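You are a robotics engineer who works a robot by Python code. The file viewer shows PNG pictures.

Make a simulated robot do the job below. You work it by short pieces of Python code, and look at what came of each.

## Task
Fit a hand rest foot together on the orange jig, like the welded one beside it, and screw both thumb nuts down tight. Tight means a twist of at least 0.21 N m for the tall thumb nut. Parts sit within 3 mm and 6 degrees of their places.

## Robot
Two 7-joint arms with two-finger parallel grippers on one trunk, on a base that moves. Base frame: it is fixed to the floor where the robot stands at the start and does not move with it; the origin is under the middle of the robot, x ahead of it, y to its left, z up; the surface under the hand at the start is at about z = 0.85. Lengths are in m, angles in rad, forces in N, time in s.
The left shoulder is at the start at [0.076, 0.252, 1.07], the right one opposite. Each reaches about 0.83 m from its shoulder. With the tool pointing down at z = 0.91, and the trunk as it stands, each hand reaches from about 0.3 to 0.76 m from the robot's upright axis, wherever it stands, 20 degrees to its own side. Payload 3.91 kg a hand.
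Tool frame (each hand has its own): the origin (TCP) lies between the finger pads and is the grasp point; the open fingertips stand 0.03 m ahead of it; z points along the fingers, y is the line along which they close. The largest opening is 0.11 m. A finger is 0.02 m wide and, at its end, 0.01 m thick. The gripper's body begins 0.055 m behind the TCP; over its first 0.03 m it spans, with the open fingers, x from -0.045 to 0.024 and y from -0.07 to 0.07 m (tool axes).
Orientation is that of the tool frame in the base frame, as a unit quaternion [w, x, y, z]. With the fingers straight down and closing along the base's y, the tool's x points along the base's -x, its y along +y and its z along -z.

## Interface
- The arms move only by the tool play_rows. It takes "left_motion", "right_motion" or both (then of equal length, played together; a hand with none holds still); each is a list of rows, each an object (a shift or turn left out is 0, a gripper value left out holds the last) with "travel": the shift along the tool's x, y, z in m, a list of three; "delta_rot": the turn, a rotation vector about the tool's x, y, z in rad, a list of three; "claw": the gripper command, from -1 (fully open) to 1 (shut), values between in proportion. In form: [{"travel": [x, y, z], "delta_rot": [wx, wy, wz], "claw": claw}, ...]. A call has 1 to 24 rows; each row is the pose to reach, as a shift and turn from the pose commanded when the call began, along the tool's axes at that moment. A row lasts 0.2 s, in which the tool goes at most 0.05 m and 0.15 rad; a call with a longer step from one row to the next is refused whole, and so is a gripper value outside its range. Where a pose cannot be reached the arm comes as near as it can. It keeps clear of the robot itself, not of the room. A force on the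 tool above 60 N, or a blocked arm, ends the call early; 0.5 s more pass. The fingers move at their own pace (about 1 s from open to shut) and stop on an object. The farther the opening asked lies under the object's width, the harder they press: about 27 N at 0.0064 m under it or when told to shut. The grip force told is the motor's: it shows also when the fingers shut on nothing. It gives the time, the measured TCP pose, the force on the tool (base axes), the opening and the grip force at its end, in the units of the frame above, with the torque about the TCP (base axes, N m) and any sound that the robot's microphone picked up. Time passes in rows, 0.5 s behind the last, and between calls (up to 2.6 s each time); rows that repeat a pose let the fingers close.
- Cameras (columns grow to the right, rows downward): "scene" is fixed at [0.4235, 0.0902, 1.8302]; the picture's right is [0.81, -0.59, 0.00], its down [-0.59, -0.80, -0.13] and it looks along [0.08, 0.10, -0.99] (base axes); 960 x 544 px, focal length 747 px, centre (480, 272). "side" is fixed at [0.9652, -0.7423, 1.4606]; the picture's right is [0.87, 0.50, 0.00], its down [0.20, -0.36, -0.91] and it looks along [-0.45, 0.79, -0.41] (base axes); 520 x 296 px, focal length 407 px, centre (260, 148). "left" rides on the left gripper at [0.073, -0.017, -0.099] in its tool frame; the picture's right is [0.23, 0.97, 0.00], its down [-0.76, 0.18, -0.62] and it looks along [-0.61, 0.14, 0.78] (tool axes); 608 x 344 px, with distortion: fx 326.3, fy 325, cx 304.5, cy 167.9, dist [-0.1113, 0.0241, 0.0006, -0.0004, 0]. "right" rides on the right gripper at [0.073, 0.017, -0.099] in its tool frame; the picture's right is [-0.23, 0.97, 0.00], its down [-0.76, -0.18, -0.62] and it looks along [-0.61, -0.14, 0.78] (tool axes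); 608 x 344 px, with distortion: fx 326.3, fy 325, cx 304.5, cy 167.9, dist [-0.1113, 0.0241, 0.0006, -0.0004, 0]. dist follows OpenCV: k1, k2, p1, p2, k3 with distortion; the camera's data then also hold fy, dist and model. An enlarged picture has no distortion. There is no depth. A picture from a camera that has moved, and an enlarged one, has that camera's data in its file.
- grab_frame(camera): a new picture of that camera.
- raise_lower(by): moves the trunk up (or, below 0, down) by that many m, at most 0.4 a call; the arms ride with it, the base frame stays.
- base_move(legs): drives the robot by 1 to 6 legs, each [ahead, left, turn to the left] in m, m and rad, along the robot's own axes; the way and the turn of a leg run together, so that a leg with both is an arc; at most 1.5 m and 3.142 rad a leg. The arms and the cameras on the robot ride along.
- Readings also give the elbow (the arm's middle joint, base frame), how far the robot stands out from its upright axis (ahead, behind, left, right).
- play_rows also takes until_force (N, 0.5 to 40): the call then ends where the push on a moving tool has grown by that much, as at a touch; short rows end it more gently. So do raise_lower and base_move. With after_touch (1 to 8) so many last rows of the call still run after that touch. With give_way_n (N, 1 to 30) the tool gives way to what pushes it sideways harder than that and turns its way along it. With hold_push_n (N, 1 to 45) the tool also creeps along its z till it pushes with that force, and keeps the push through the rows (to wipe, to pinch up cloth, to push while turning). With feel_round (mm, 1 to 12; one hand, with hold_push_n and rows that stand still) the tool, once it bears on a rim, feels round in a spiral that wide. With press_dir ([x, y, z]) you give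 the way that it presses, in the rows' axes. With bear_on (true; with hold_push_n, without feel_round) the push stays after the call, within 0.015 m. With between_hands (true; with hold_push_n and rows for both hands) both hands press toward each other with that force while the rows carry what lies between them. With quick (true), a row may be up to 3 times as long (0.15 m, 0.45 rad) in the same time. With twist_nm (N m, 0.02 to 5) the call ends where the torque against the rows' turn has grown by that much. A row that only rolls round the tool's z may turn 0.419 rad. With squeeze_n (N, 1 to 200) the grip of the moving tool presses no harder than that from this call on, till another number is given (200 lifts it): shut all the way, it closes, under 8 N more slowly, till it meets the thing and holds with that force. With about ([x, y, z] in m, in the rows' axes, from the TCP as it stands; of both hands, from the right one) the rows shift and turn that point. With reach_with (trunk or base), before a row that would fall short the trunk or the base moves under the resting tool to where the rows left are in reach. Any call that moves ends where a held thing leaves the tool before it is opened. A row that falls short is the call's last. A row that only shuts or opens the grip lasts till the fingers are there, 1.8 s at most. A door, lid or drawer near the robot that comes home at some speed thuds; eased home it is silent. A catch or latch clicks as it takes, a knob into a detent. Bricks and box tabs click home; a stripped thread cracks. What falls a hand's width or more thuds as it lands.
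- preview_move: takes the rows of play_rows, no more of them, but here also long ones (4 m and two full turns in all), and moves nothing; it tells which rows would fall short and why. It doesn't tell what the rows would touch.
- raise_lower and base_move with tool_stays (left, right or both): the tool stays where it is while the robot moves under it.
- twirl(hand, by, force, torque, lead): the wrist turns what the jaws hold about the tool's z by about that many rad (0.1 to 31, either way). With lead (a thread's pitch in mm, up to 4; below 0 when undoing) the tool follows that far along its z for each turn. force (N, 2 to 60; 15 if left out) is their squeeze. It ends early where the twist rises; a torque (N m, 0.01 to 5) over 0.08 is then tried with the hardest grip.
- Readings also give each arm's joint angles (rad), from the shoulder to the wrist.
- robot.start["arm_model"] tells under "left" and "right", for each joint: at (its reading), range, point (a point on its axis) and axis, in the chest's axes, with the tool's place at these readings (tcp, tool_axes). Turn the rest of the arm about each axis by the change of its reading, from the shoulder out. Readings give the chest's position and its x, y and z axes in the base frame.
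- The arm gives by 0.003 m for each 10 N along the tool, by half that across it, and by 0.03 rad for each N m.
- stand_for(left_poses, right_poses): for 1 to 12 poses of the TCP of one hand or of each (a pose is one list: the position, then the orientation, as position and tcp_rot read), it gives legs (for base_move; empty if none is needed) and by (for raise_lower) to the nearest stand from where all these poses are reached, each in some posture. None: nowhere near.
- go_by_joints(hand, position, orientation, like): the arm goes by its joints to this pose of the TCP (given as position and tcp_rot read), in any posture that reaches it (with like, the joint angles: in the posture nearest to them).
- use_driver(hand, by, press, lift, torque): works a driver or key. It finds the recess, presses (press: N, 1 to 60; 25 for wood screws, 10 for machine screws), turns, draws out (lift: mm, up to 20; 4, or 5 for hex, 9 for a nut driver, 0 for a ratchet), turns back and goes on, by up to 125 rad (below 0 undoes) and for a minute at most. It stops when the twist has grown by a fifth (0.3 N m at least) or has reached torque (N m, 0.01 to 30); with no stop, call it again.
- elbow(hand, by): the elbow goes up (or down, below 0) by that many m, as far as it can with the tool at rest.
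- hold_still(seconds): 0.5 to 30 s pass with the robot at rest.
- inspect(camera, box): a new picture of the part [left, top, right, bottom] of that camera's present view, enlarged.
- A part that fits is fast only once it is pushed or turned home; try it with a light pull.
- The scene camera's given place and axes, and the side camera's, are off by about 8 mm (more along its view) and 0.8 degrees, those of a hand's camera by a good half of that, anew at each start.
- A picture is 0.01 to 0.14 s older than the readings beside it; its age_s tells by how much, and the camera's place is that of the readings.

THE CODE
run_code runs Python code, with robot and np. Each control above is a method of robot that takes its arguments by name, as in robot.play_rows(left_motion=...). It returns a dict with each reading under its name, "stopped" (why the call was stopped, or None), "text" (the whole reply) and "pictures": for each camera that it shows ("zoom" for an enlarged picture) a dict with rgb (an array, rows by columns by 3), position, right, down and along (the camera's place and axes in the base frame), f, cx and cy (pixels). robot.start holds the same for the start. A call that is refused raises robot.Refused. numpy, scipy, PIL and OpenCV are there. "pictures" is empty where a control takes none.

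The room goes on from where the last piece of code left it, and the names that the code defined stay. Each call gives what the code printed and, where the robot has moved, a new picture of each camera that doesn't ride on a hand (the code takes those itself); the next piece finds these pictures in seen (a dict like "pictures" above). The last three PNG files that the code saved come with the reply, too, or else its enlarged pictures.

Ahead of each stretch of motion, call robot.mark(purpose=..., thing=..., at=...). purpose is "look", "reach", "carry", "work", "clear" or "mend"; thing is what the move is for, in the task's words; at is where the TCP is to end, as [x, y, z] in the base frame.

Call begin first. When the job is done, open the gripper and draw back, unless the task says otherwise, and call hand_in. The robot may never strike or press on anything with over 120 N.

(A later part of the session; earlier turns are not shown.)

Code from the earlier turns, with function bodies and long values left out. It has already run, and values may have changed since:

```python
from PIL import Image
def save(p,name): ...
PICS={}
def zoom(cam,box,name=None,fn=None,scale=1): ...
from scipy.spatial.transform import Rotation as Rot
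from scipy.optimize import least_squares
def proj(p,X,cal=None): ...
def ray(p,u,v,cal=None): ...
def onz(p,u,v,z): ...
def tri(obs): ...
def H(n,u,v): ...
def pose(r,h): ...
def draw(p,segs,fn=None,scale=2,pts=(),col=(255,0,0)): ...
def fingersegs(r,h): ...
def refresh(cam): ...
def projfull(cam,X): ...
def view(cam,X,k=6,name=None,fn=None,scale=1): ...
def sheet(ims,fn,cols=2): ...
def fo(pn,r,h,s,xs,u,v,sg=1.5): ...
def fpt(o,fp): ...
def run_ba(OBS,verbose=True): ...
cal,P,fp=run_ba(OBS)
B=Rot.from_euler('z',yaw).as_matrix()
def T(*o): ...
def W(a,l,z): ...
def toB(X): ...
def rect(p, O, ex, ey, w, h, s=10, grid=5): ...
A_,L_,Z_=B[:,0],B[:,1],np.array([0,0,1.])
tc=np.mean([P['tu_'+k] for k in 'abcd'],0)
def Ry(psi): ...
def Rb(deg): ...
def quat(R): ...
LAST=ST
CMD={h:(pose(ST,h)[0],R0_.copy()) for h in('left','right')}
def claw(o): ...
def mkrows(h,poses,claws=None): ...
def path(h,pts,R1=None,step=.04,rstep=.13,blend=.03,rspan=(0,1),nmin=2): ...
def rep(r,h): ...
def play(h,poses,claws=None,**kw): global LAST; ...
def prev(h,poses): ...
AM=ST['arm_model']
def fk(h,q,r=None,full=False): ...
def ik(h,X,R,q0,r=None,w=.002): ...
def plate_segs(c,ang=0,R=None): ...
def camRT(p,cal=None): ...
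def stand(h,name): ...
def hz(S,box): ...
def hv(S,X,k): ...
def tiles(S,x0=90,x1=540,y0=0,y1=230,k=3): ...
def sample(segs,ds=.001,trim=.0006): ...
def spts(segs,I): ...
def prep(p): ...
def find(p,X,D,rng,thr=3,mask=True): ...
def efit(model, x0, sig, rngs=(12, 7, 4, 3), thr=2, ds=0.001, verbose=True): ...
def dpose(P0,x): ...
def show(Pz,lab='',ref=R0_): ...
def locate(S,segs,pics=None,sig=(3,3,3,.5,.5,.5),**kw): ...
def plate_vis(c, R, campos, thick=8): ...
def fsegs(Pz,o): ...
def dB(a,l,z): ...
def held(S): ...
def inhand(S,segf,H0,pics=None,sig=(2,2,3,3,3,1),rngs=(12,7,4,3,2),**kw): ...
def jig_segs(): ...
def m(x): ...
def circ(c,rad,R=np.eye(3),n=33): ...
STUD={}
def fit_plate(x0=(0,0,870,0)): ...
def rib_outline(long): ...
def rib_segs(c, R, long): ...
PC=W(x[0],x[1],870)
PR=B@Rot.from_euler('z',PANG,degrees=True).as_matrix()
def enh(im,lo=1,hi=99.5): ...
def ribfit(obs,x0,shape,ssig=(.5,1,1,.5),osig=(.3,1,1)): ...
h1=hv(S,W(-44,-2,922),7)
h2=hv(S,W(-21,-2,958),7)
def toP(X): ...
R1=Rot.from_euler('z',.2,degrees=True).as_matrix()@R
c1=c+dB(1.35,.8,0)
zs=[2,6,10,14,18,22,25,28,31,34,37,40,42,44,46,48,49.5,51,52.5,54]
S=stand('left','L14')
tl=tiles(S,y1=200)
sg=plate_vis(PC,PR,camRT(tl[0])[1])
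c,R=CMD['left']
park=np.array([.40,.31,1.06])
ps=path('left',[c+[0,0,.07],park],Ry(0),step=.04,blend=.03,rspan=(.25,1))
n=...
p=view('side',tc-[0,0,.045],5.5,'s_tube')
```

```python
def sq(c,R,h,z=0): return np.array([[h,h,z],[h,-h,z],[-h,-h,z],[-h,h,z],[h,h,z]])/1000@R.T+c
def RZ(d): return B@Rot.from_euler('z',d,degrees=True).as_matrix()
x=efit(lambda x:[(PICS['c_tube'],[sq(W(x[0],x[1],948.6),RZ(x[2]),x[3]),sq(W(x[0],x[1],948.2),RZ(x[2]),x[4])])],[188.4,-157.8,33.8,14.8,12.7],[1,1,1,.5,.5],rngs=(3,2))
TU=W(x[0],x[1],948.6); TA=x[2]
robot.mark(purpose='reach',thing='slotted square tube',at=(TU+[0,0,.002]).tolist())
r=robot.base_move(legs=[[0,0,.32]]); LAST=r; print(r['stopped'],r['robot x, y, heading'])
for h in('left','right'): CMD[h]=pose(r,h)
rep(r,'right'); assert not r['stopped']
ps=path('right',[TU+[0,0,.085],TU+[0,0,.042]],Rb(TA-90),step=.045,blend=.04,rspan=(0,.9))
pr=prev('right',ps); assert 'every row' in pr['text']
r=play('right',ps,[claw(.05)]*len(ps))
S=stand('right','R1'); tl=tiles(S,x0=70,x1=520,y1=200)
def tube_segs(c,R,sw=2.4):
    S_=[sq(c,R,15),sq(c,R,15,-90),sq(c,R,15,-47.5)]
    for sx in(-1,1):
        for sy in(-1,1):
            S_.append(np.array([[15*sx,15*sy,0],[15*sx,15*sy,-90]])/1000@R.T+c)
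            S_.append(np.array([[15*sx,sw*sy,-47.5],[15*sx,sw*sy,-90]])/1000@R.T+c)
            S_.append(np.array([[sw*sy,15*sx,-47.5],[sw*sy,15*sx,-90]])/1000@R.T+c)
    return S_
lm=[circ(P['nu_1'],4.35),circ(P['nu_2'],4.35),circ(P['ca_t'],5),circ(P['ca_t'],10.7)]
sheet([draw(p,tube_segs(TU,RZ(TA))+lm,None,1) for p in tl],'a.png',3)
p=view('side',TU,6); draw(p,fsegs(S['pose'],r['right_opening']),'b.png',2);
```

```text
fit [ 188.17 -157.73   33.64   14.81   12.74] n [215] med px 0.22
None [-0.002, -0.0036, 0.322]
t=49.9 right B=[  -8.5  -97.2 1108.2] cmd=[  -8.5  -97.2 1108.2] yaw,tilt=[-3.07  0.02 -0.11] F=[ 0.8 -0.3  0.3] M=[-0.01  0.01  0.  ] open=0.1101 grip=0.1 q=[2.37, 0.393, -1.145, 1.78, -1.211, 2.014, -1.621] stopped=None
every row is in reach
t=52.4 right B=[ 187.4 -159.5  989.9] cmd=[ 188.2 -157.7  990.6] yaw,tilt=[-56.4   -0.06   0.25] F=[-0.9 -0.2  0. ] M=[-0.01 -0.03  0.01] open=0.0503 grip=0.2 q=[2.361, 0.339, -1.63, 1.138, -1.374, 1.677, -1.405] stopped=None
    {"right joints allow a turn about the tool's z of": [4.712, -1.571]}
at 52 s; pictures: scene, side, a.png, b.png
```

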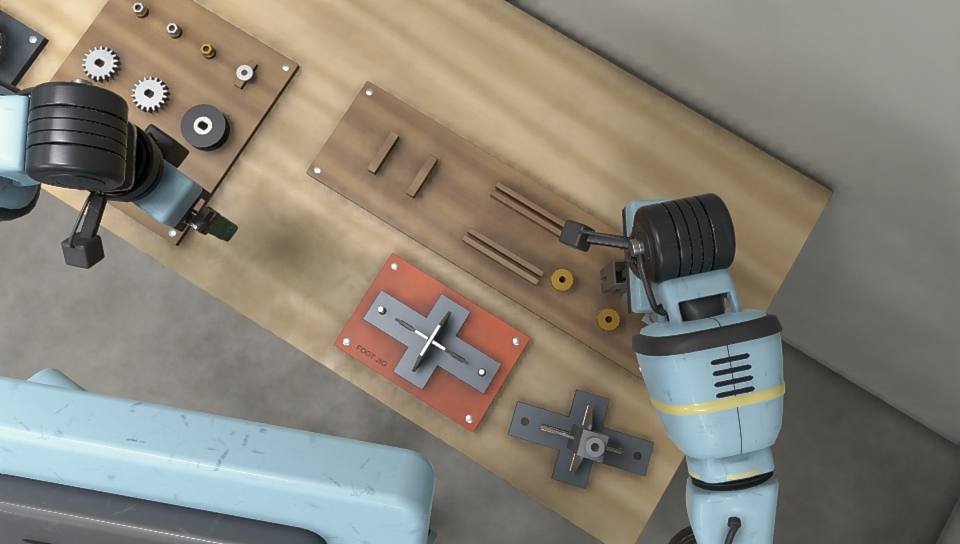

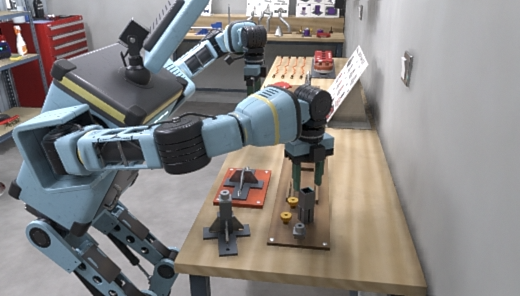

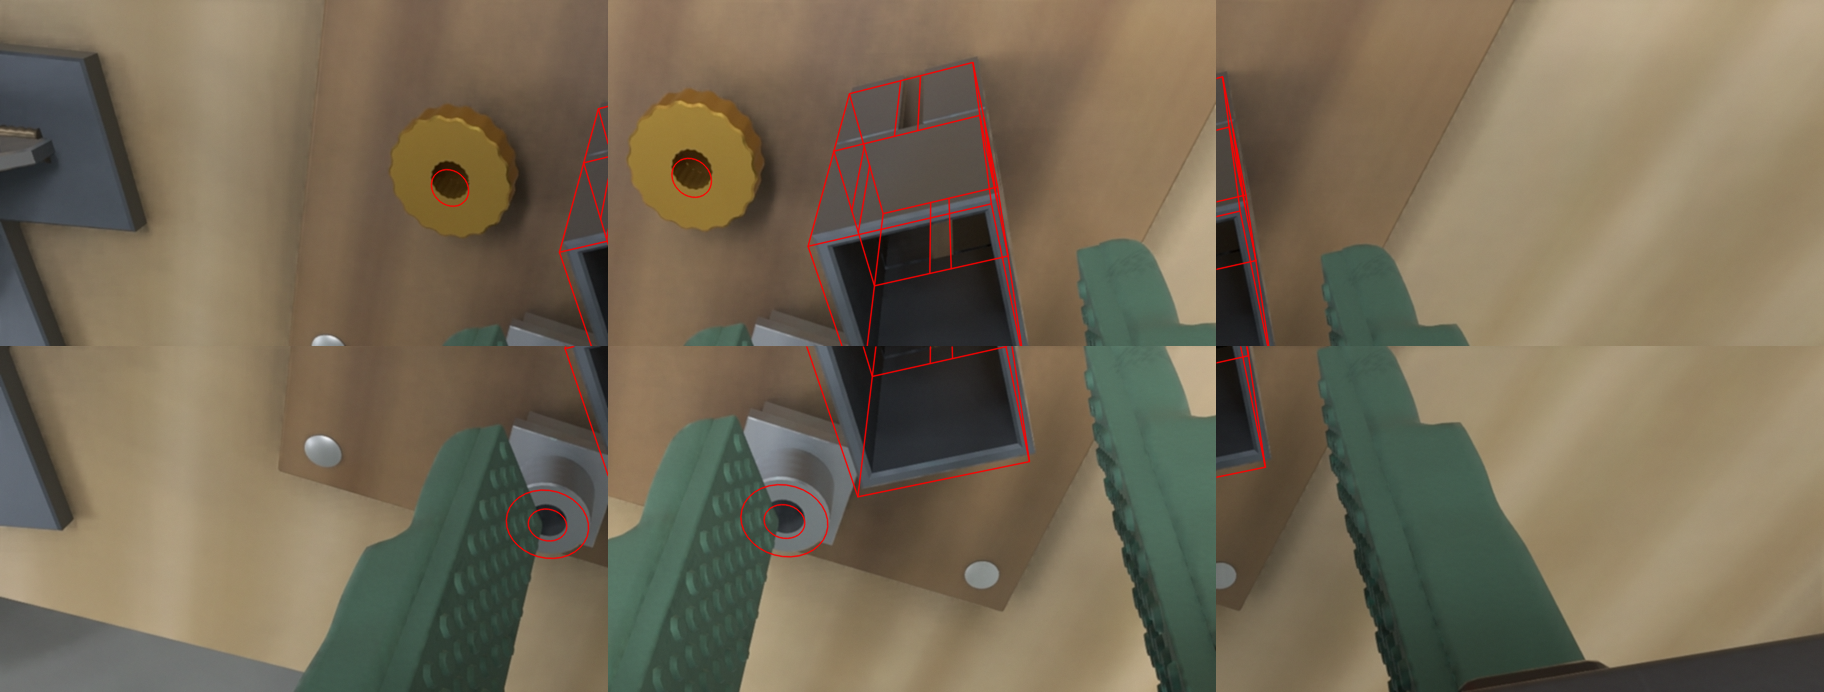

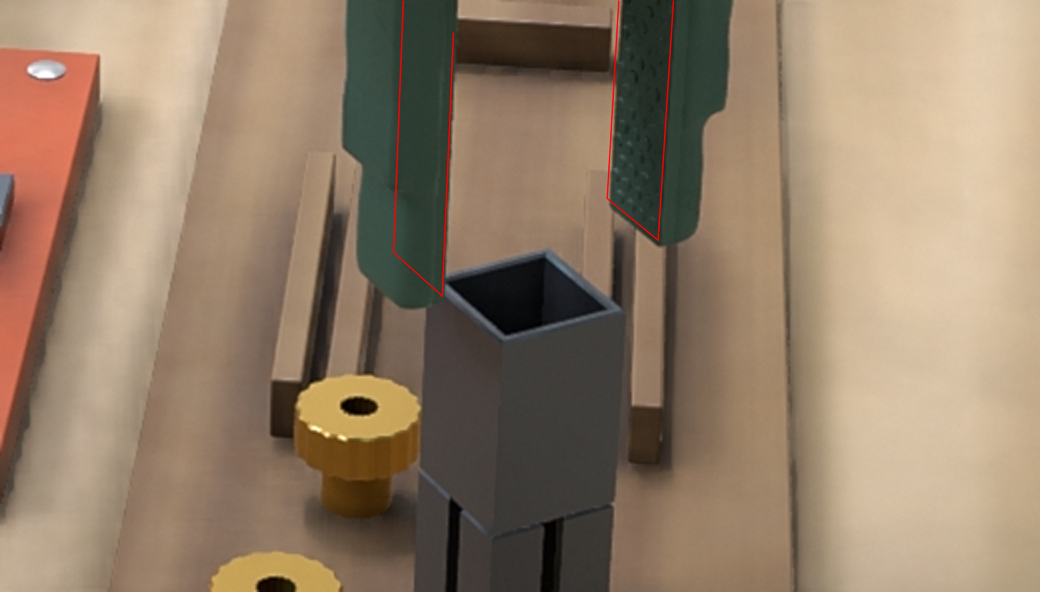

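```python
def pnp(S,obs,osig=(.5,.2,.2)):
    P0=S['pose']
    def res(x):
        S['pose']=dpose(P0,x); return np.r_[np.concatenate([proj(p,X)-[u,v] for p,X,u,v in obs]),x[3:]/np.array(osig)[[1,2,0]]]
    s=least_squares(res,np.zeros(6),loss='soft_l1'); res(s.x); print(s.fun.round(1)); show(S['pose'],'pnp')
cs=sq(TU,RZ(TA),14.85)[:4]
def near(p,u,v,C): return C[np.argmin(np.linalg.norm(proj(p,C)-[u,v],axis=1))]
obs=[(tl[0],P['nu_2'],450,180),(tl[4],P['ca_t'],179,171),(tl[3],P['bs_NR'],323,105),(tl[4],P['bs_FR'],374,229)]
for k,u,v in((1,205,236),(1,393,190),(4,253,142),(4,426,108)): obs.append((tl[k],near(tl[k],u,v,cs),u,v))
pnp(S,obs)
sg=[sq(TU,RZ(TA),14.85)[[0,1]],sq(TU,RZ(TA),14.85)[[1,2]],sq(TU,RZ(TA),14.85)[[2,3]],sq(TU,RZ(TA),14.85)[[3,4]]]+lm+[circ(P['bs_NR'],4.9),circ(P['bs_FR'],4.9)]
locate(S,sg,sig=(3,3,3,.1,.1,.5),rngs=(3,2))
sheet([draw(p,tube_segs(TU,RZ(TA))+lm,None,1) for p in tl],'a.png',3)
```

```text
[ 0.5 -0.3 -1.7 -0.  -0.3 -0.2  0.9  0.1 -0.3 -0.3 -3.2  3.2  1.   0.3  1.  -1.   0.5 -0.1  0.4]
pnp [ 188.18 -160.37  989.15] yaw,rotL,rotA [-56.21  -0.06   0.35]
fit [ 0.05 -0.15 -0.29  0.03 -0.01 -0.03] n [68, 105, 30, 82, 139, 45] med px 0.25
tool seen [ 188.24 -160.52  988.86] yaw,rotL,rotA [-56.24  -0.07   0.37]
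cmd [ 188.17 -157.73  990.6 ] yaw,rotL,rotA [-56.36   0.    -0.  ]
read [ 187.38 -159.49  989.9 ] yaw,rotL,rotA [-56.4   -0.06   0.25]
at 52 s; pictures: a.png
```

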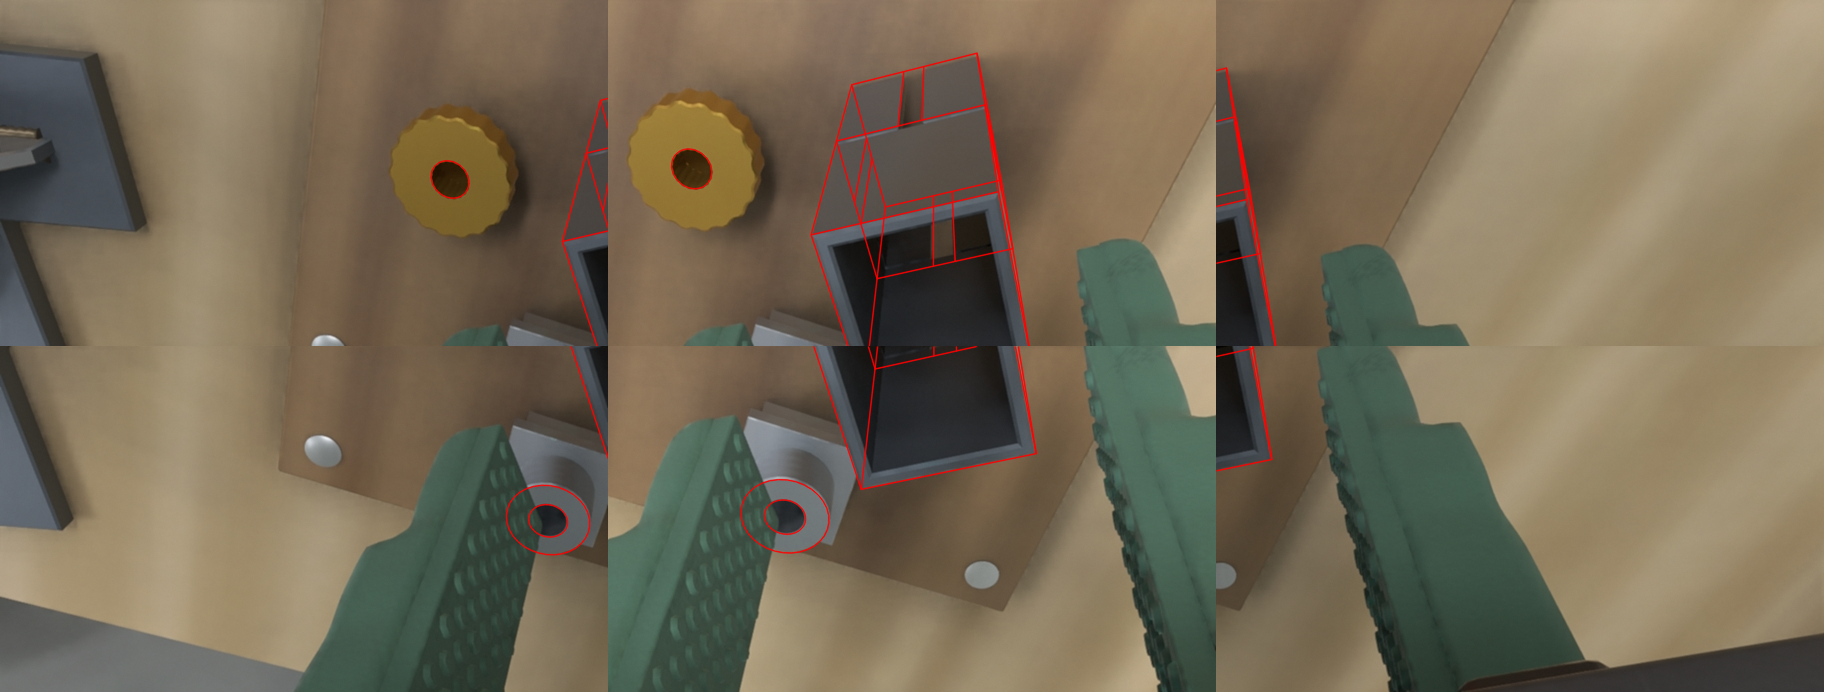

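```python
CMD['right']=(S['pose'][0].copy(),CMD['right'][1])
r=play('right',path('right',[TU+dB(0,-.1,-2.6)],step=.016))
S=stand('right','R2'); tl=tiles(S,x0=70,x1=520,y1=200)
locate(S,sg,sig=(3,3,3,.1,.1,.5),rngs=(8,5,3,2))
tS,RS=S['pose']; HELD=(RS.T@(TU-tS),RS.T@RZ(TA)); print(HELD[0])
sheet([draw(p,tube_segs(TU,RZ(TA))+lm,None,1) for p in tl],'a.png',3)
assert np.abs(HELD[0][:2]).max()<.002
r=play('right',[CMD['right']],[1])
S2=stand('right','R3'); S2['pose']=S['pose']; tl=tiles(S2,x0=70,x1=520,y1=200)
sheet([draw(p,tube_segs(TU,RZ(TA))+lm,None,1) for p in tl],'b.png',3)
```

```text
t=53.6 right B=[ 188.9 -156.3  946.1] cmd=[ 188.2 -157.8  946. ] yaw,tilt=[-56.29  -0.05   0.25] F=[ 0.2 -0.1  0.1] M=[ 0.01 -0.   -0.01] open=0.0503 grip=0.1 q=[2.297, 0.349, -1.649, 1.182, -1.412, 1.609, -1.379] stopped=None
    {"right joints allow a turn about the tool's z of": [4.538, -1.571]}
fit [-0.18  1.44  0.61  0.2  -0.05  0.09] n [32, 32, 0, 125, 176, 53] med px 0.41
tool seen [ 187.99 -156.39  946.61] yaw,rotL,rotA [-56.2   -0.1    0.45]
cmd [ 188.17 -157.83  946.  ] yaw,rotL,rotA [-56.36   0.    -0.  ]
read [ 188.86 -156.3   946.1 ] yaw,rotL,rotA [-56.29  -0.05   0.25]
[-0.0012 -0.0006 -0.002 ]
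t=54.4 right B=[ 188.7 -156.4  946.1] cmd=[ 188.2 -157.8  946. ] yaw,tilt=[-56.29  -0.05   0.25] F=[0.7 0.4 0.4] M=[ 0.01 -0.06  0.02] open=0.0295 grip=27.4 q=[2.297, 0.349, -1.649, 1.183, -1.412, 1.609, -1.379] stopped=None
    {'left_mean force': [0.0, 0.08, -0.07], 'right_mean force': [-0.04, 0.11, 0.28], "right joints allow a turn about the tool's z of": [4.538, -1.571]}
at 54 s; pictures: scene, side, a.png, b.png
```

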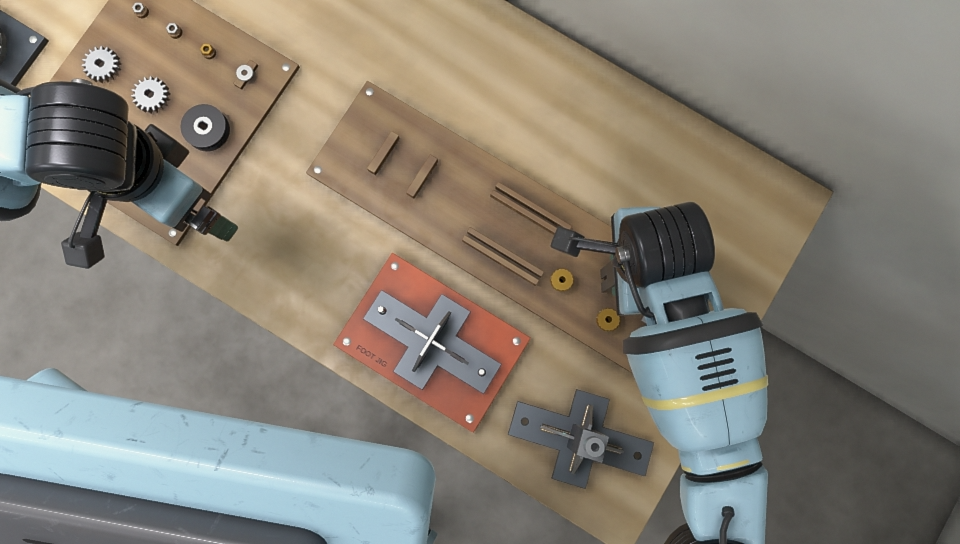

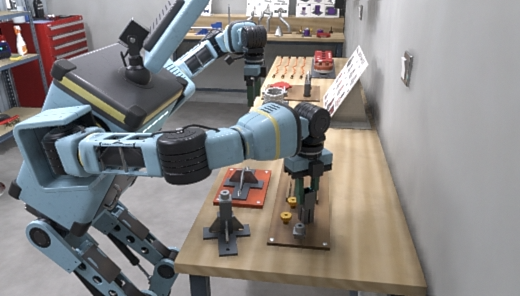

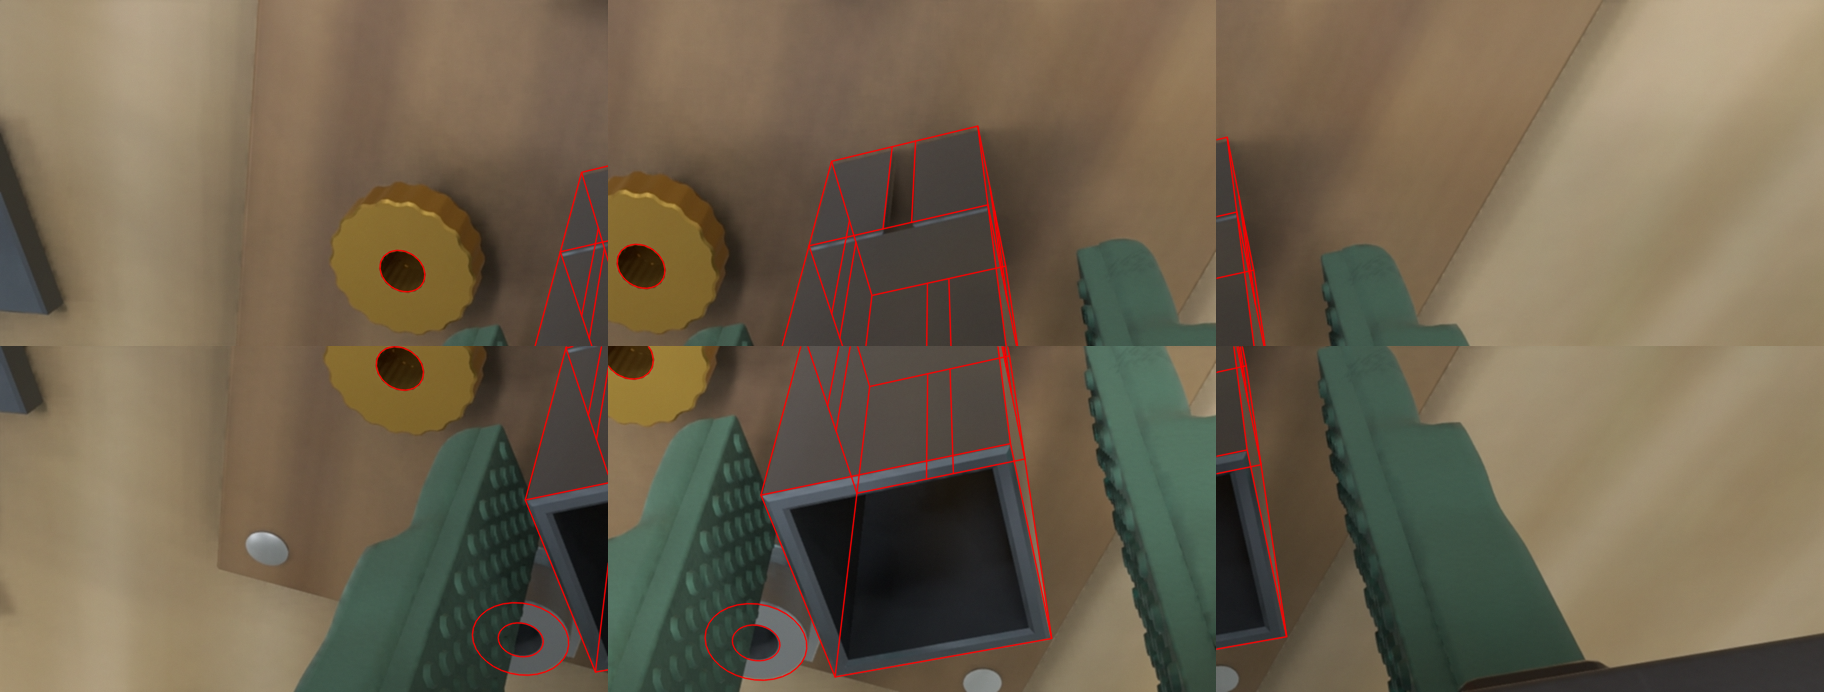

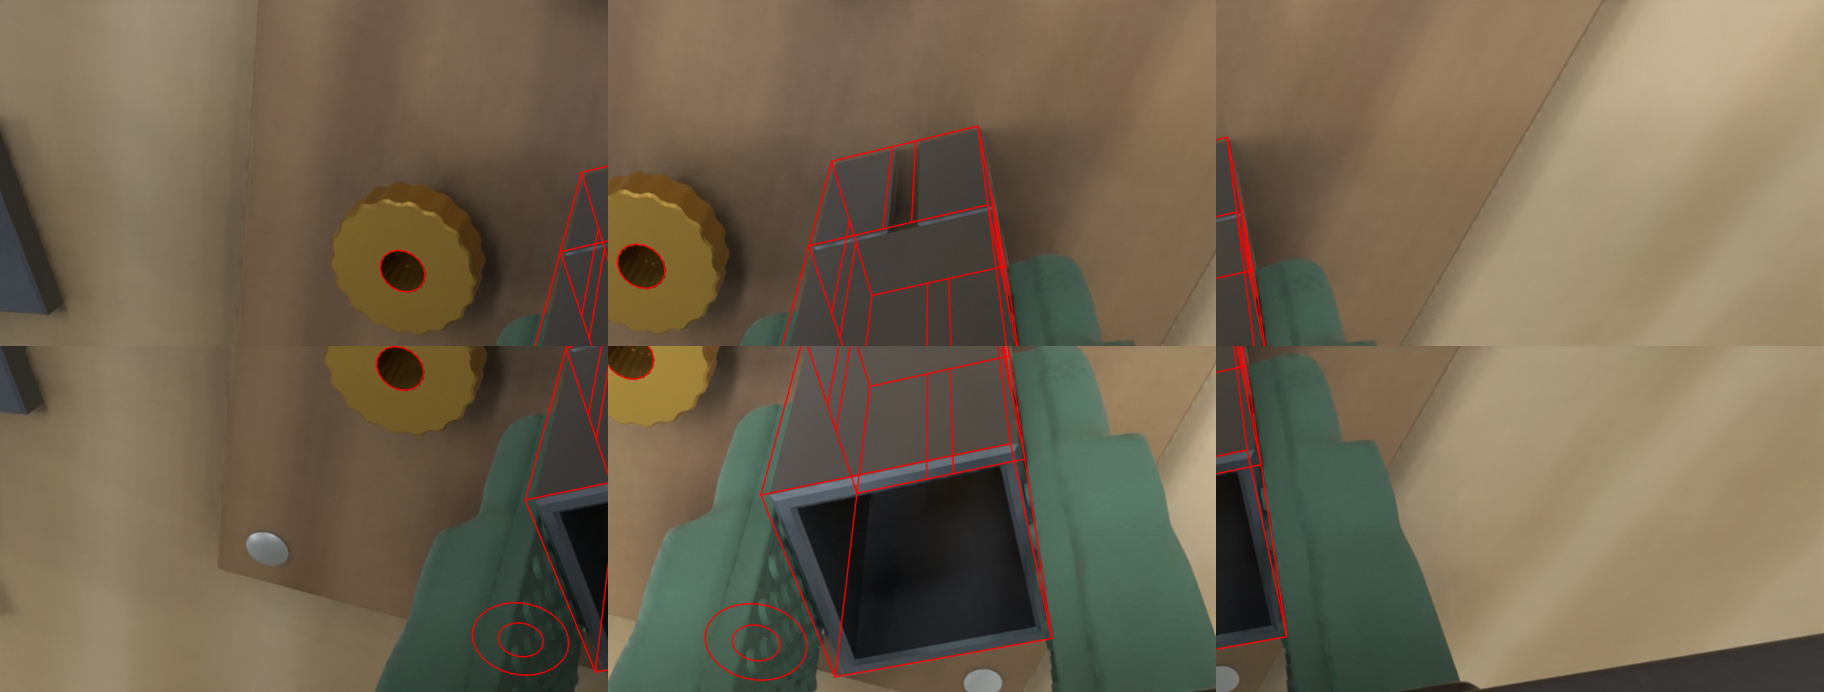

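```python
HELD=(np.array([-.0012,.0002,-.002]),HELD[1])
XC=PC+PR@[-.00015,-.00025,0]
c,R=CMD['right']; tgt=XC+dB(-1.2,-.2,90+46.5-2)
robot.mark(purpose='carry',thing='slotted square tube over the crossed ribs',at=(tgt-[0,0,.046]).tolist())
ps=path('right',[c+[0,0,.072],tgt+[0,0,.02],tgt],Rb(0),step=.032,rstep=.14,blend=.035,rspan=(.12,.9))
print(len(ps)); pr=prev('right',ps); assert 'every row' in pr['text']
r=play('right',ps)
S=stand('right','R4'); tl=tiles(S,x0=70,x1=520,y1=200)
def base_lm(S):
    cp=camRT(S['pics'][0])[1]; v=plate_vis(PC,PR,cp)[6:]
    return v+[circ(W(*STUD[s],886.3),3.05) for s in(-1,1)]+jig_segs()[1:]
sg=base_lm(S)
locate(S,sg,sig=(3,3,3,.05,.05,.5),rngs=(10,6,3)); locate(S,sg,sig=(3,3,3,.2,.2,.5),rngs=(3,2),thr=1)
hc,hR=held(S); print('tube bottom',toP(hc-hR[:,2]*.09))
ribs=rib_segs(XC+[0,0,.042],PR,1)+rib_segs(XC+[0,0,.042],RZ(90),0)
sheet([draw(p,sg,None,1) for p in tl],'a.png',3)
ps_=view('side',W(0,0,925),7); Image.fromarray(enh(draw(ps_,[],None,3))).save('b.png')
h1=hv(S,W(-15,0,918),6); Image.fromarray(enh(draw(h1,[],None,2))).save('c.png')
```

```text
14
every row is in reach
t=57.7 right B=[  -3.5    0.2 1005.1] cmd=[  -1.6   -1.2 1004.5] yaw,tilt=[ 0.31 -0.13  0.09] F=[-0.2  0.4 -0.6] M=[ 0.05  0.01 -0.01] open=0.0295 grip=26.9 q=[2.407, 0.201, -1.492, 1.747, -1.279, 1.649, -1.63] stopped=None
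    {"right joints allow a turn about the tool's z of": [4.887, -1.396]}
fit [-1.56  2.67 -0.61  0.02  0.   -0.11] n [152, 141, 158, 103, 82, 32] med px 0.33
tool seen [  -3.14    1.43 1003.89] yaw,rotL,rotA [ 0.19 -0.13  0.11]
cmd [  -1.59   -1.24 1004.5 ] yaw,rotL,rotA [-0.  0.  0.]
read [  -3.46    0.16 1005.1 ] yaw,rotL,rotA [ 0.31 -0.13  0.09]
fit [-0.06 -0.39 -0.01  0.13 -0.03  0.04] n [144, 129, 145, 105, 83, 24] med px 0.24
tool seen [  -3.2     1.04 1003.88] yaw,rotL,rotA [ 0.23 -0.16  0.24]
cmd [  -1.59   -1.24 1004.5 ] yaw,rotL,rotA [-0.  0.  0.]
read [  -3.46    0.16 1005.1 ] yaw,rotL,rotA [ 0.31 -0.13  0.09]
tube bottom [-1.02  1.88 45.89]
at 58 s; pictures: scene, side, a.png, b.png, c.png
```

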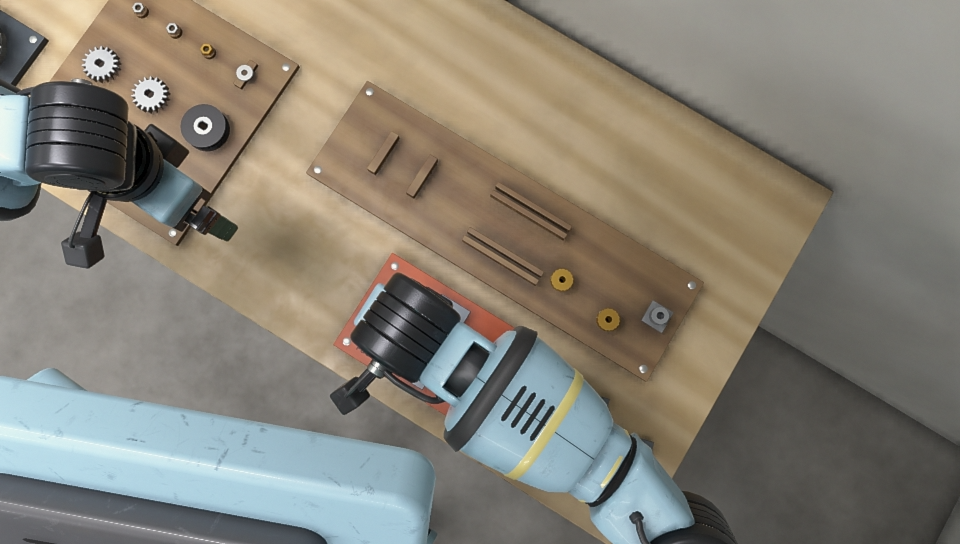

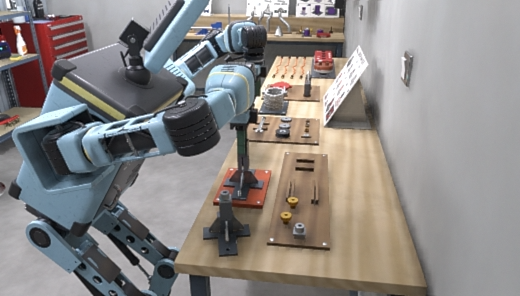

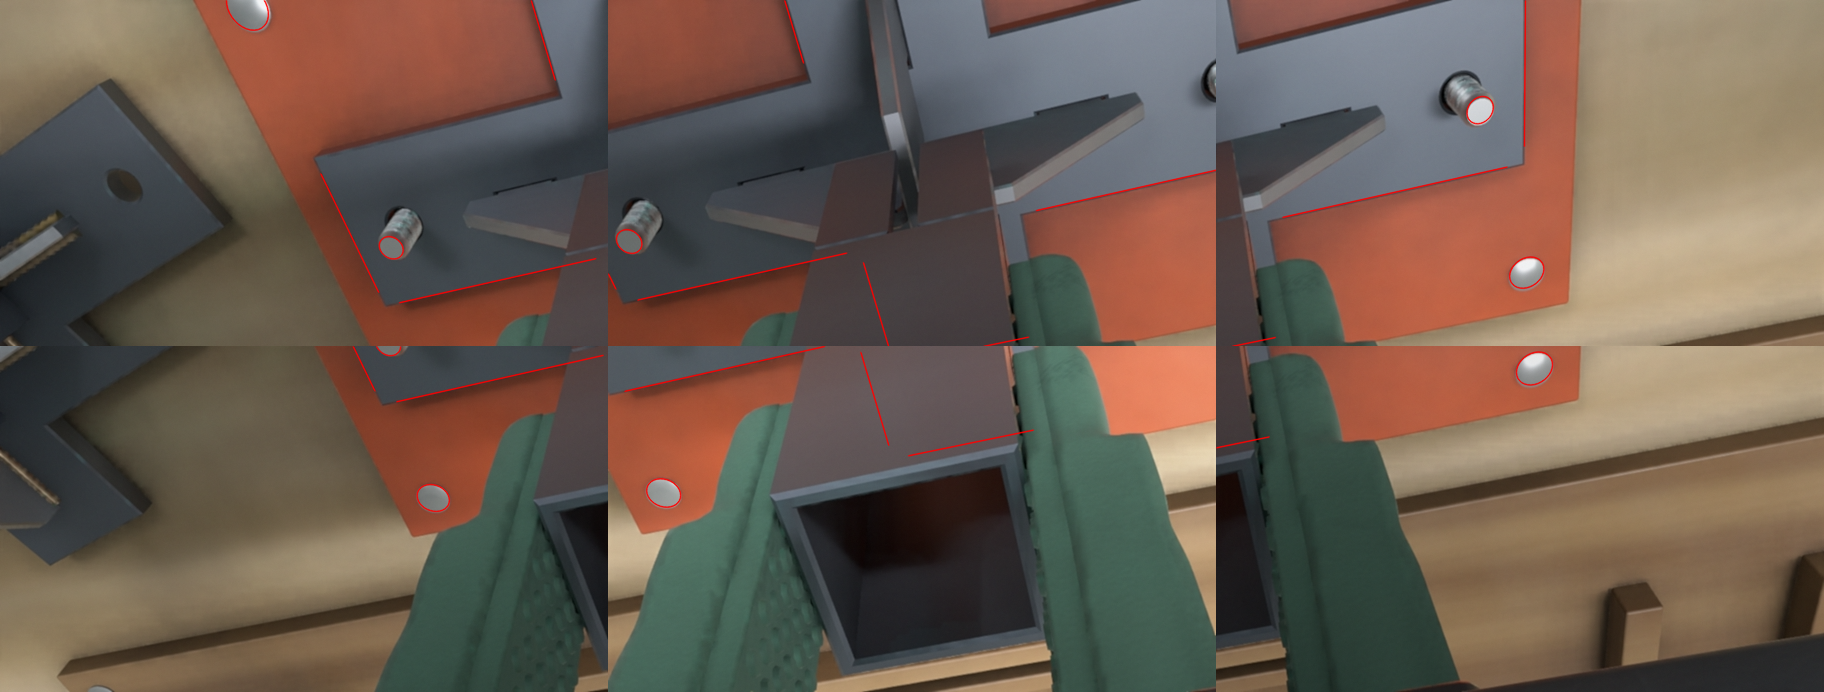

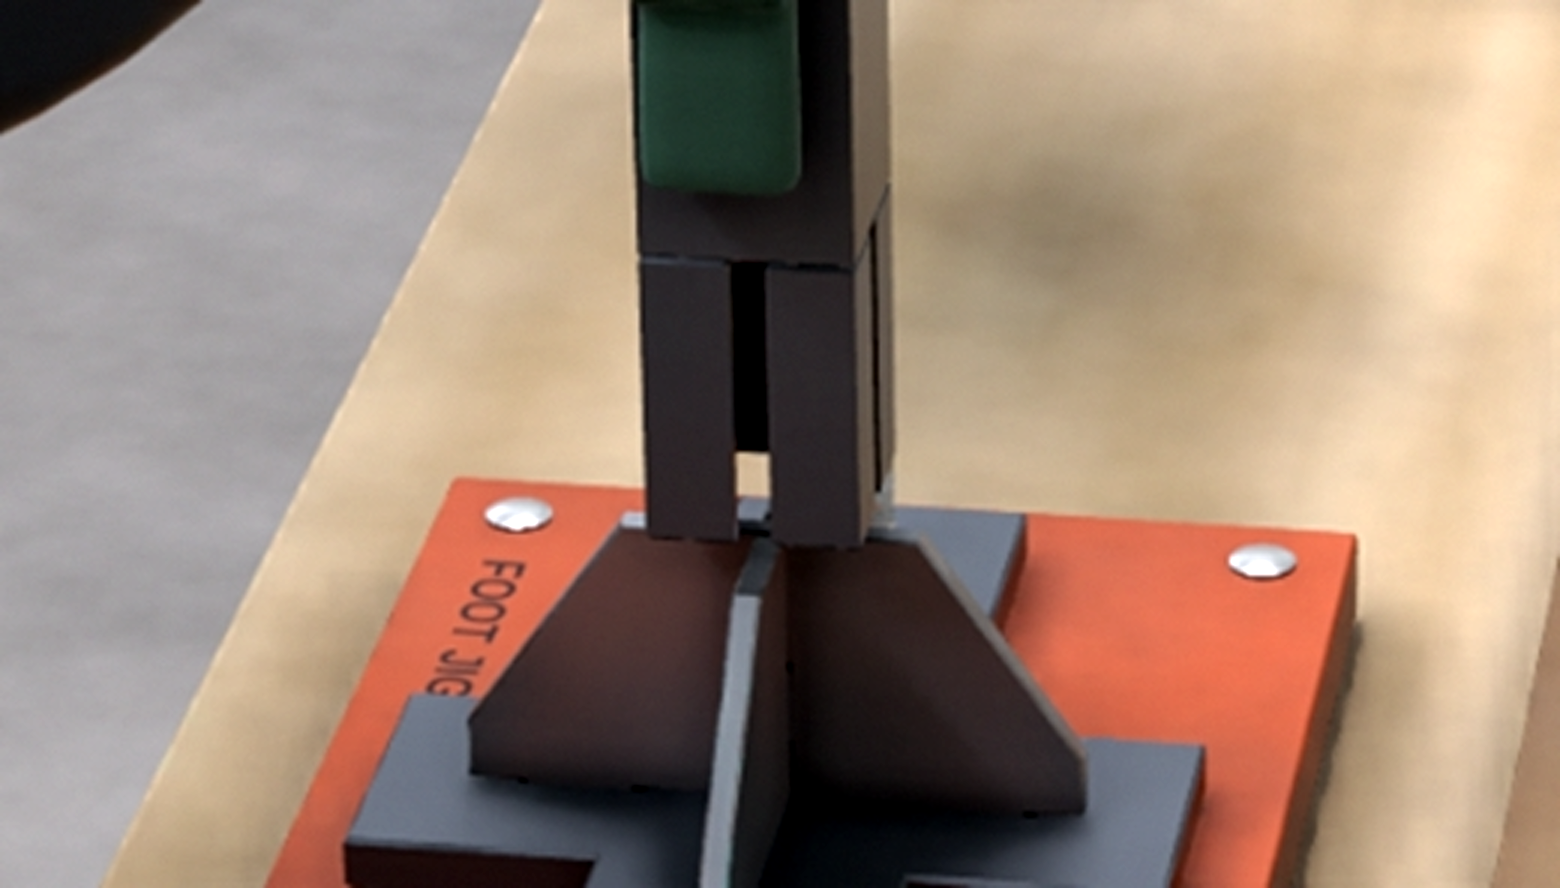

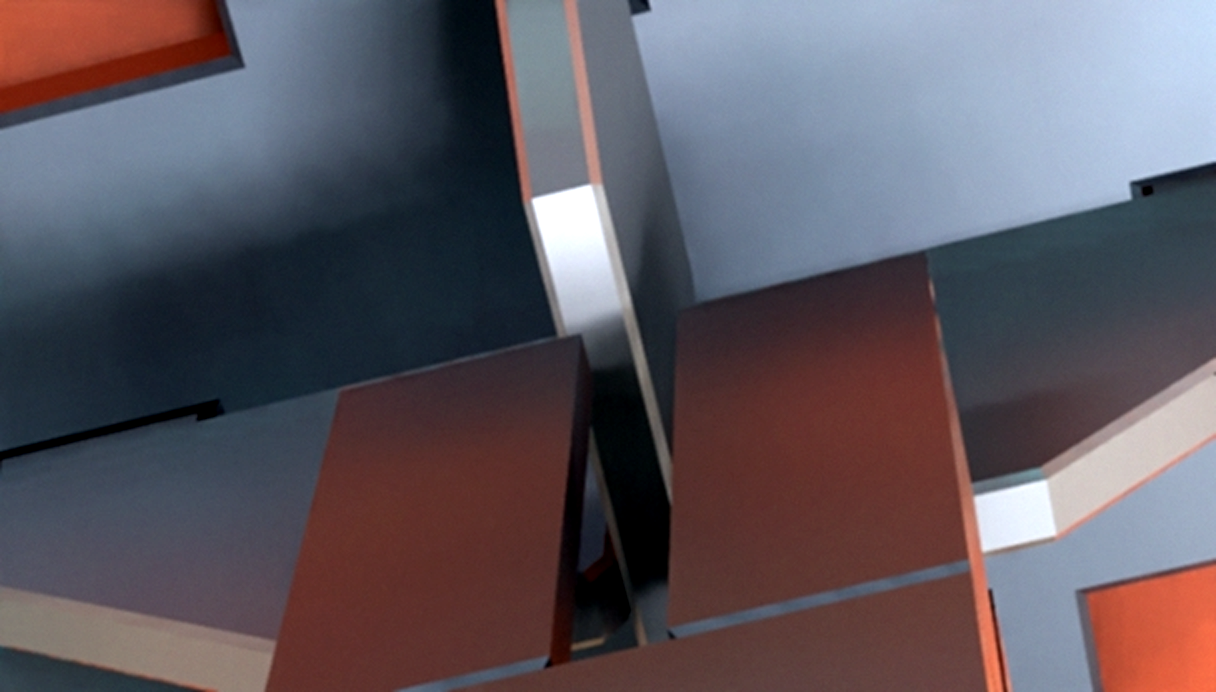

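```python
def onplane(p,u,v,X0,n):
    t,d=ray(p,u,v); return t+d*((X0-t)@n)/(d@n)
print('rib end hand',toP(onz(h1,561.5/2,191/2,.912)), 'long rib L end',toP(onz(h1,1051.5/2,508/2,.912)))
for z in(.9155,.9165): print([toP(onz(h1,u/2,v/2,z)) for u,v in((339,391),(580,336),(680,311),(925,251))])
print('rib end side',toP(onplane(ps_,747/3,596/3,PC-L_*.0214,L_)))
print([toP(onplane(ps_,u/3,v/3,PC-L_*.013,L_)) for u,v in((648,538),(738,541),(772,543),(860,546),(640,260),(730,262),(766,264),(854,268))])
```

```text
rib end hand [-21.15  -0.37  42.  ] long rib L end [ 0.19 20.63 42.  ]
[array([-15.23, -13.46,  45.5 ]), array([-15.12,  -0.89,  45.5 ]), array([-15.17,   4.29,  45.5 ]), array([-15.25,  16.79,  45.5 ])]
[array([-15.54, -13.28,  46.5 ]), array([-15.42,  -0.77,  46.5 ]), array([-15.47,   4.38,  46.5 ]), array([-15.55,  16.81,  46.5 ])]
rib end side [  0.16 -21.4   42.88]
[array([-15.17, -13.  ,  46.44]), array([ -2.54, -13.  ,  46.86]), array([  2.22, -13.  ,  46.89]), array([ 14.52, -13.  ,  47.29]), array([-15.23, -13.  ,  88.97]), array([ -2.78, -13.  ,  89.47]), array([  2.18, -13.  ,  89.49]), array([ 14.3 , -13.  ,  89.68])]
at 58 s; pictures: none, as the robot has not moved
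```

```python
tS,RS=S['pose']; TB=RS.T@(XC+dB(-.37,2.1,46)-tS)   # tube bottom centre in the tool
c,R=CMD['right']; c1=c+dB(.37,-2.1,-2.3)
r=play('right',[(c+(c1-c)*.6,R),(c1,R)])
Sp=S; S=stand('right','R5'); S['pose']=(Sp['pose'][0]+c1-c,Sp['pose'][1]); tl=tiles(S,x0=70,x1=520,y1=200)
locate(S,sg,sig=(3,3,3,.1,.1,.5),rngs=(6,3,2),thr=1)
print('tube bottom - cross',toP(S['pose'][0]+S['pose'][1]@TB)-toP(XC))
h1=hv(S,W(-15,0,918),6); Image.fromarray(enh(draw(h1,[],None,2))).save('c.png')
ps_=view('side',W(0,0,925),7); Image.fromarray(enh(draw(ps_,[],None,3))[350:750,500:1050]).resize((1100,800),Image.BICUBIC).save('b.png')
```

```text
t=58.6 right B=[  -1.7   -0.8 1005.3] cmd=[  -1.2   -3.3 1002.2] yaw,tilt=[ 0.08  0.   -0.  ] F=[-0.5  0.2 -1.6] M=[-0.   -0.03 -0.01] open=0.0295 grip=27.2 q=[2.403, 0.206, -1.494, 1.747, -1.281, 1.651, -1.632] stopped=None
    {"right joints allow a turn about the tool's z of": [4.887, -1.396]}
fit [ 0.49 -0.43  0.99 -0.01  0.02  0.15] n [138, 139, 141, 98, 79, 32] med px 0.27
tool seen [  -2.34   -1.49 1002.58] yaw,rotL,rotA [ 0.38 -0.14  0.23]
cmd [  -1.22   -3.34 1002.2 ] yaw,rotL,rotA [-0.  0.  0.]
read [  -1.67   -0.76 1005.3 ] yaw,rotL,rotA [ 0.08  0.   -0.  ]
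tube bottom - cross [ 0.47 -0.44 44.69]
at 59 s; pictures: scene, side, c.png, b.png
```

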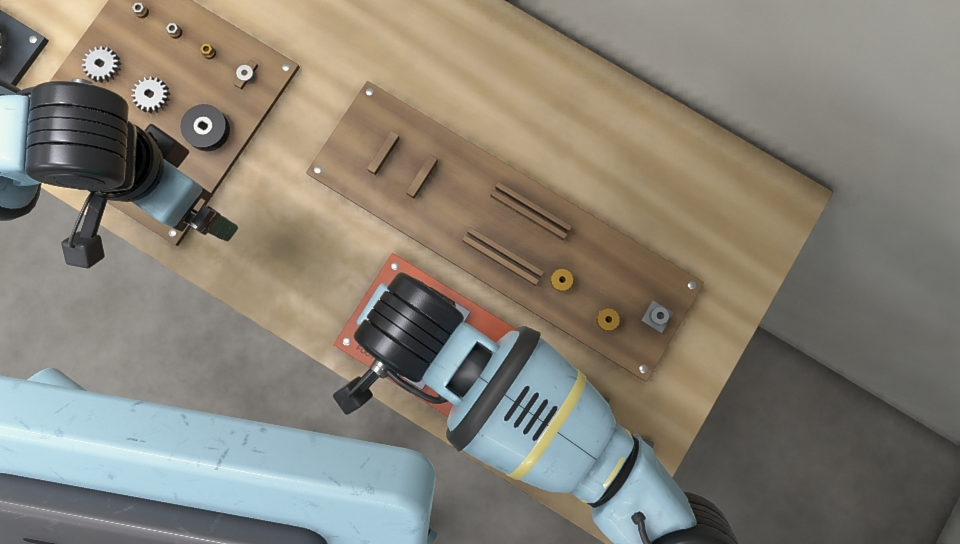

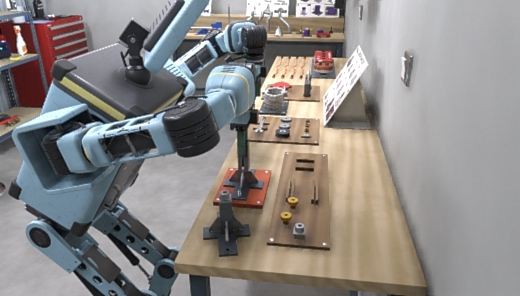

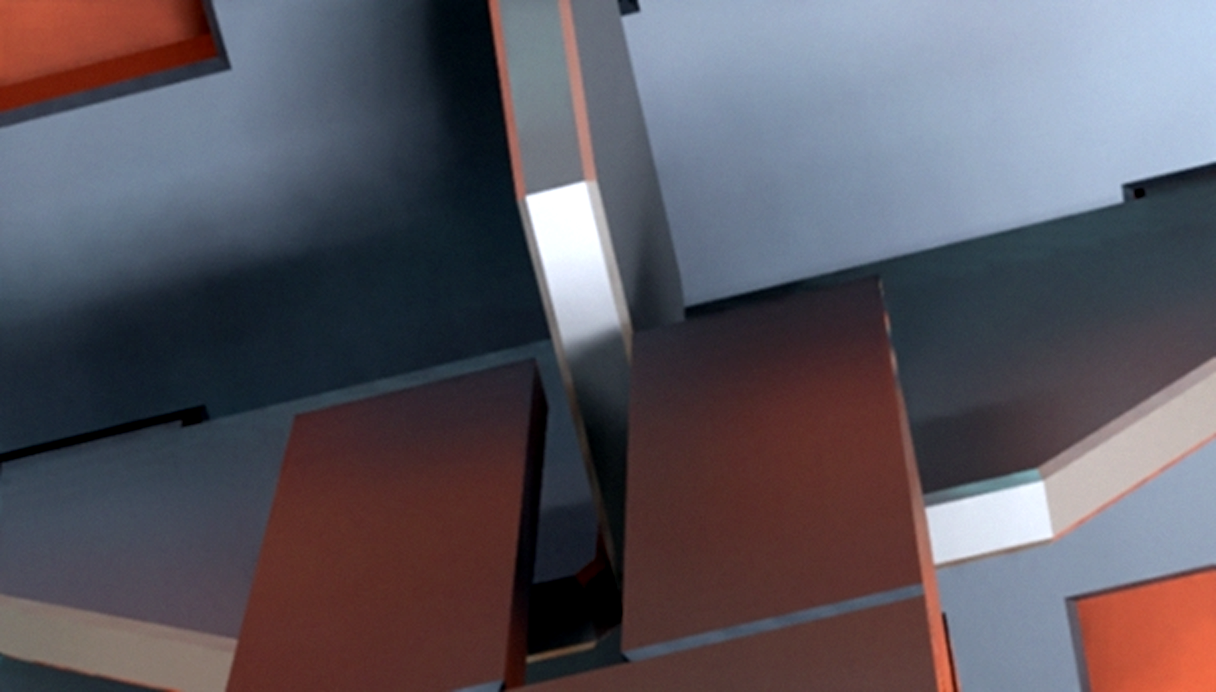

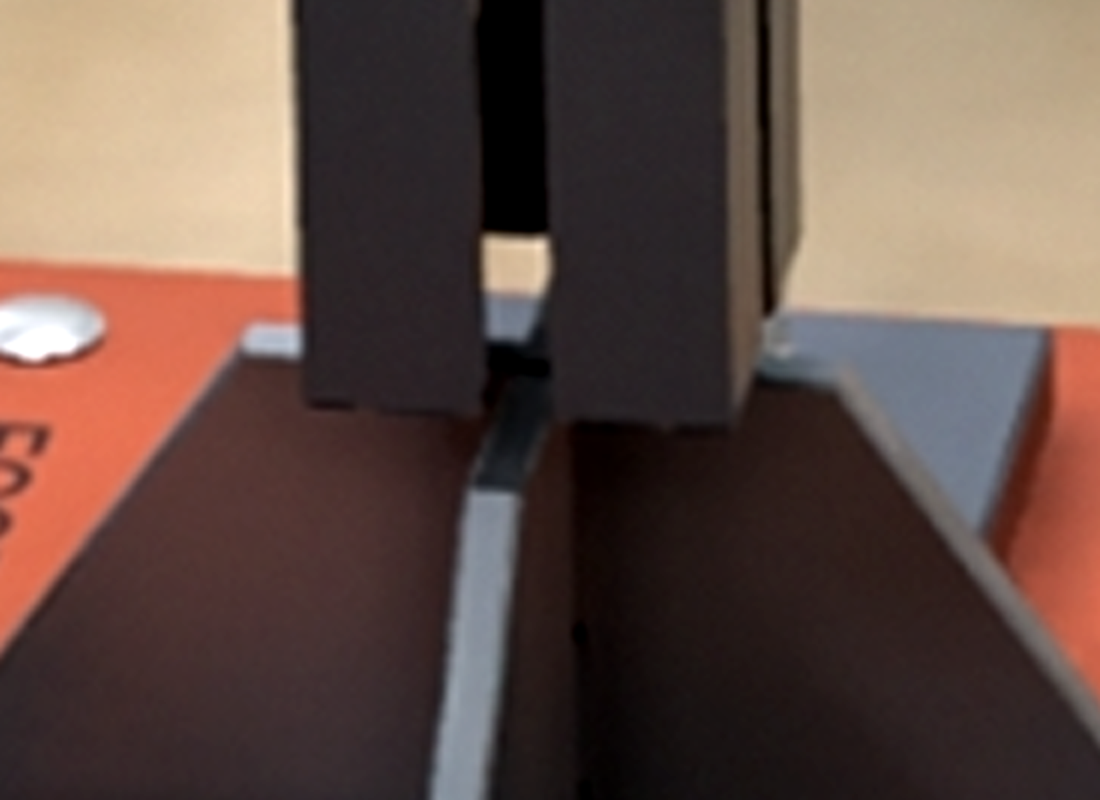

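```python
c,R=CMD['right']; c1=c+dB(-.45,.3,0)
zs=[.8,2,3.5,5.5,8.5,12.5,17,21.5,26,30.5,35,39,42,44,45.5,47,48.5,50]
r=play('right',[(c1+dB(0,0,-z),R) for z in zs],until_force=6)
S=stand('right','R6'); tl=tiles(S,x0=70,x1=520,y1=200); sg=base_lm(S)
locate(S,sg,sig=(3,3,3,.05,.05,.5),rngs=(14,8,5,3)); locate(S,sg,sig=(3,3,3,.2,.2,.5),rngs=(3,2),thr=1)
print('tube bottom - cross',toP(S['pose'][0]+S['pose'][1]@TB)-toP(XC))
sheet([draw(p,sg,None,1) for p in tl],'a.png',3)
p=view('side',W(0,0,905),6); Image.fromarray(enh(draw(p,[],None,2.5))).save('b.png')
```

```text
t=62.4 right B=[ -2.6  -1.7 958.7] cmd=[ -2.6  -1.7 958.7] yaw,tilt=[ 0.08 -0.02  0.11] F=[0.7 0.2 1.3] M=[ 0.01  0.01 -0.05] open=0.0295 grip=27.2 q=[2.349, 0.213, -1.56, 1.791, -1.347, 1.578, -1.614] stopped=stopped in row 17 (right hand): the force on the tool changed by as much as was asked; the commanded pose now lies on the row's line, as far along as the tool got
    {"right joints allow a turn about the tool's z of": [4.887, -1.396], 'stopped in row 17 (right hand)': "the force on the tool changed by as much as was asked; the commanded pose now lies on the row's line, as far along as the tool got"}
fit [ 0.67  0.72 -0.09  0.03  0.    0.02] n [113, 46, 136, 120, 65, 58] med px 0.27
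tool seen [ -1.9   -0.97 958.61] yaw,rotL,rotA [ 0.1  -0.02  0.14]
cmd [ -2.58  -1.69 958.7 ] yaw,rotL,rotA [-0.  0.  0.]
read [ -2.58  -1.69 958.7 ] yaw,rotL,rotA [ 0.08 -0.02  0.11]
fit [-0.01 -0.87  0.05  0.38  0.    0.18] n [107, 46, 136, 121, 69, 48] med px 0.3
tool seen [ -1.91  -1.84 958.65] yaw,rotL,rotA [ 0.28 -0.02  0.53]
cmd [ -2.58  -1.69 958.7 ] yaw,rotL,rotA [-0.  0.  0.]
read [ -2.58  -1.69 958.7 ] yaw,rotL,rotA [ 0.08 -0.02  0.11]
tube bottom - cross [ 0.7  -0.34  0.77]
at 62 s; pictures: scene, side, a.png, b.png
```

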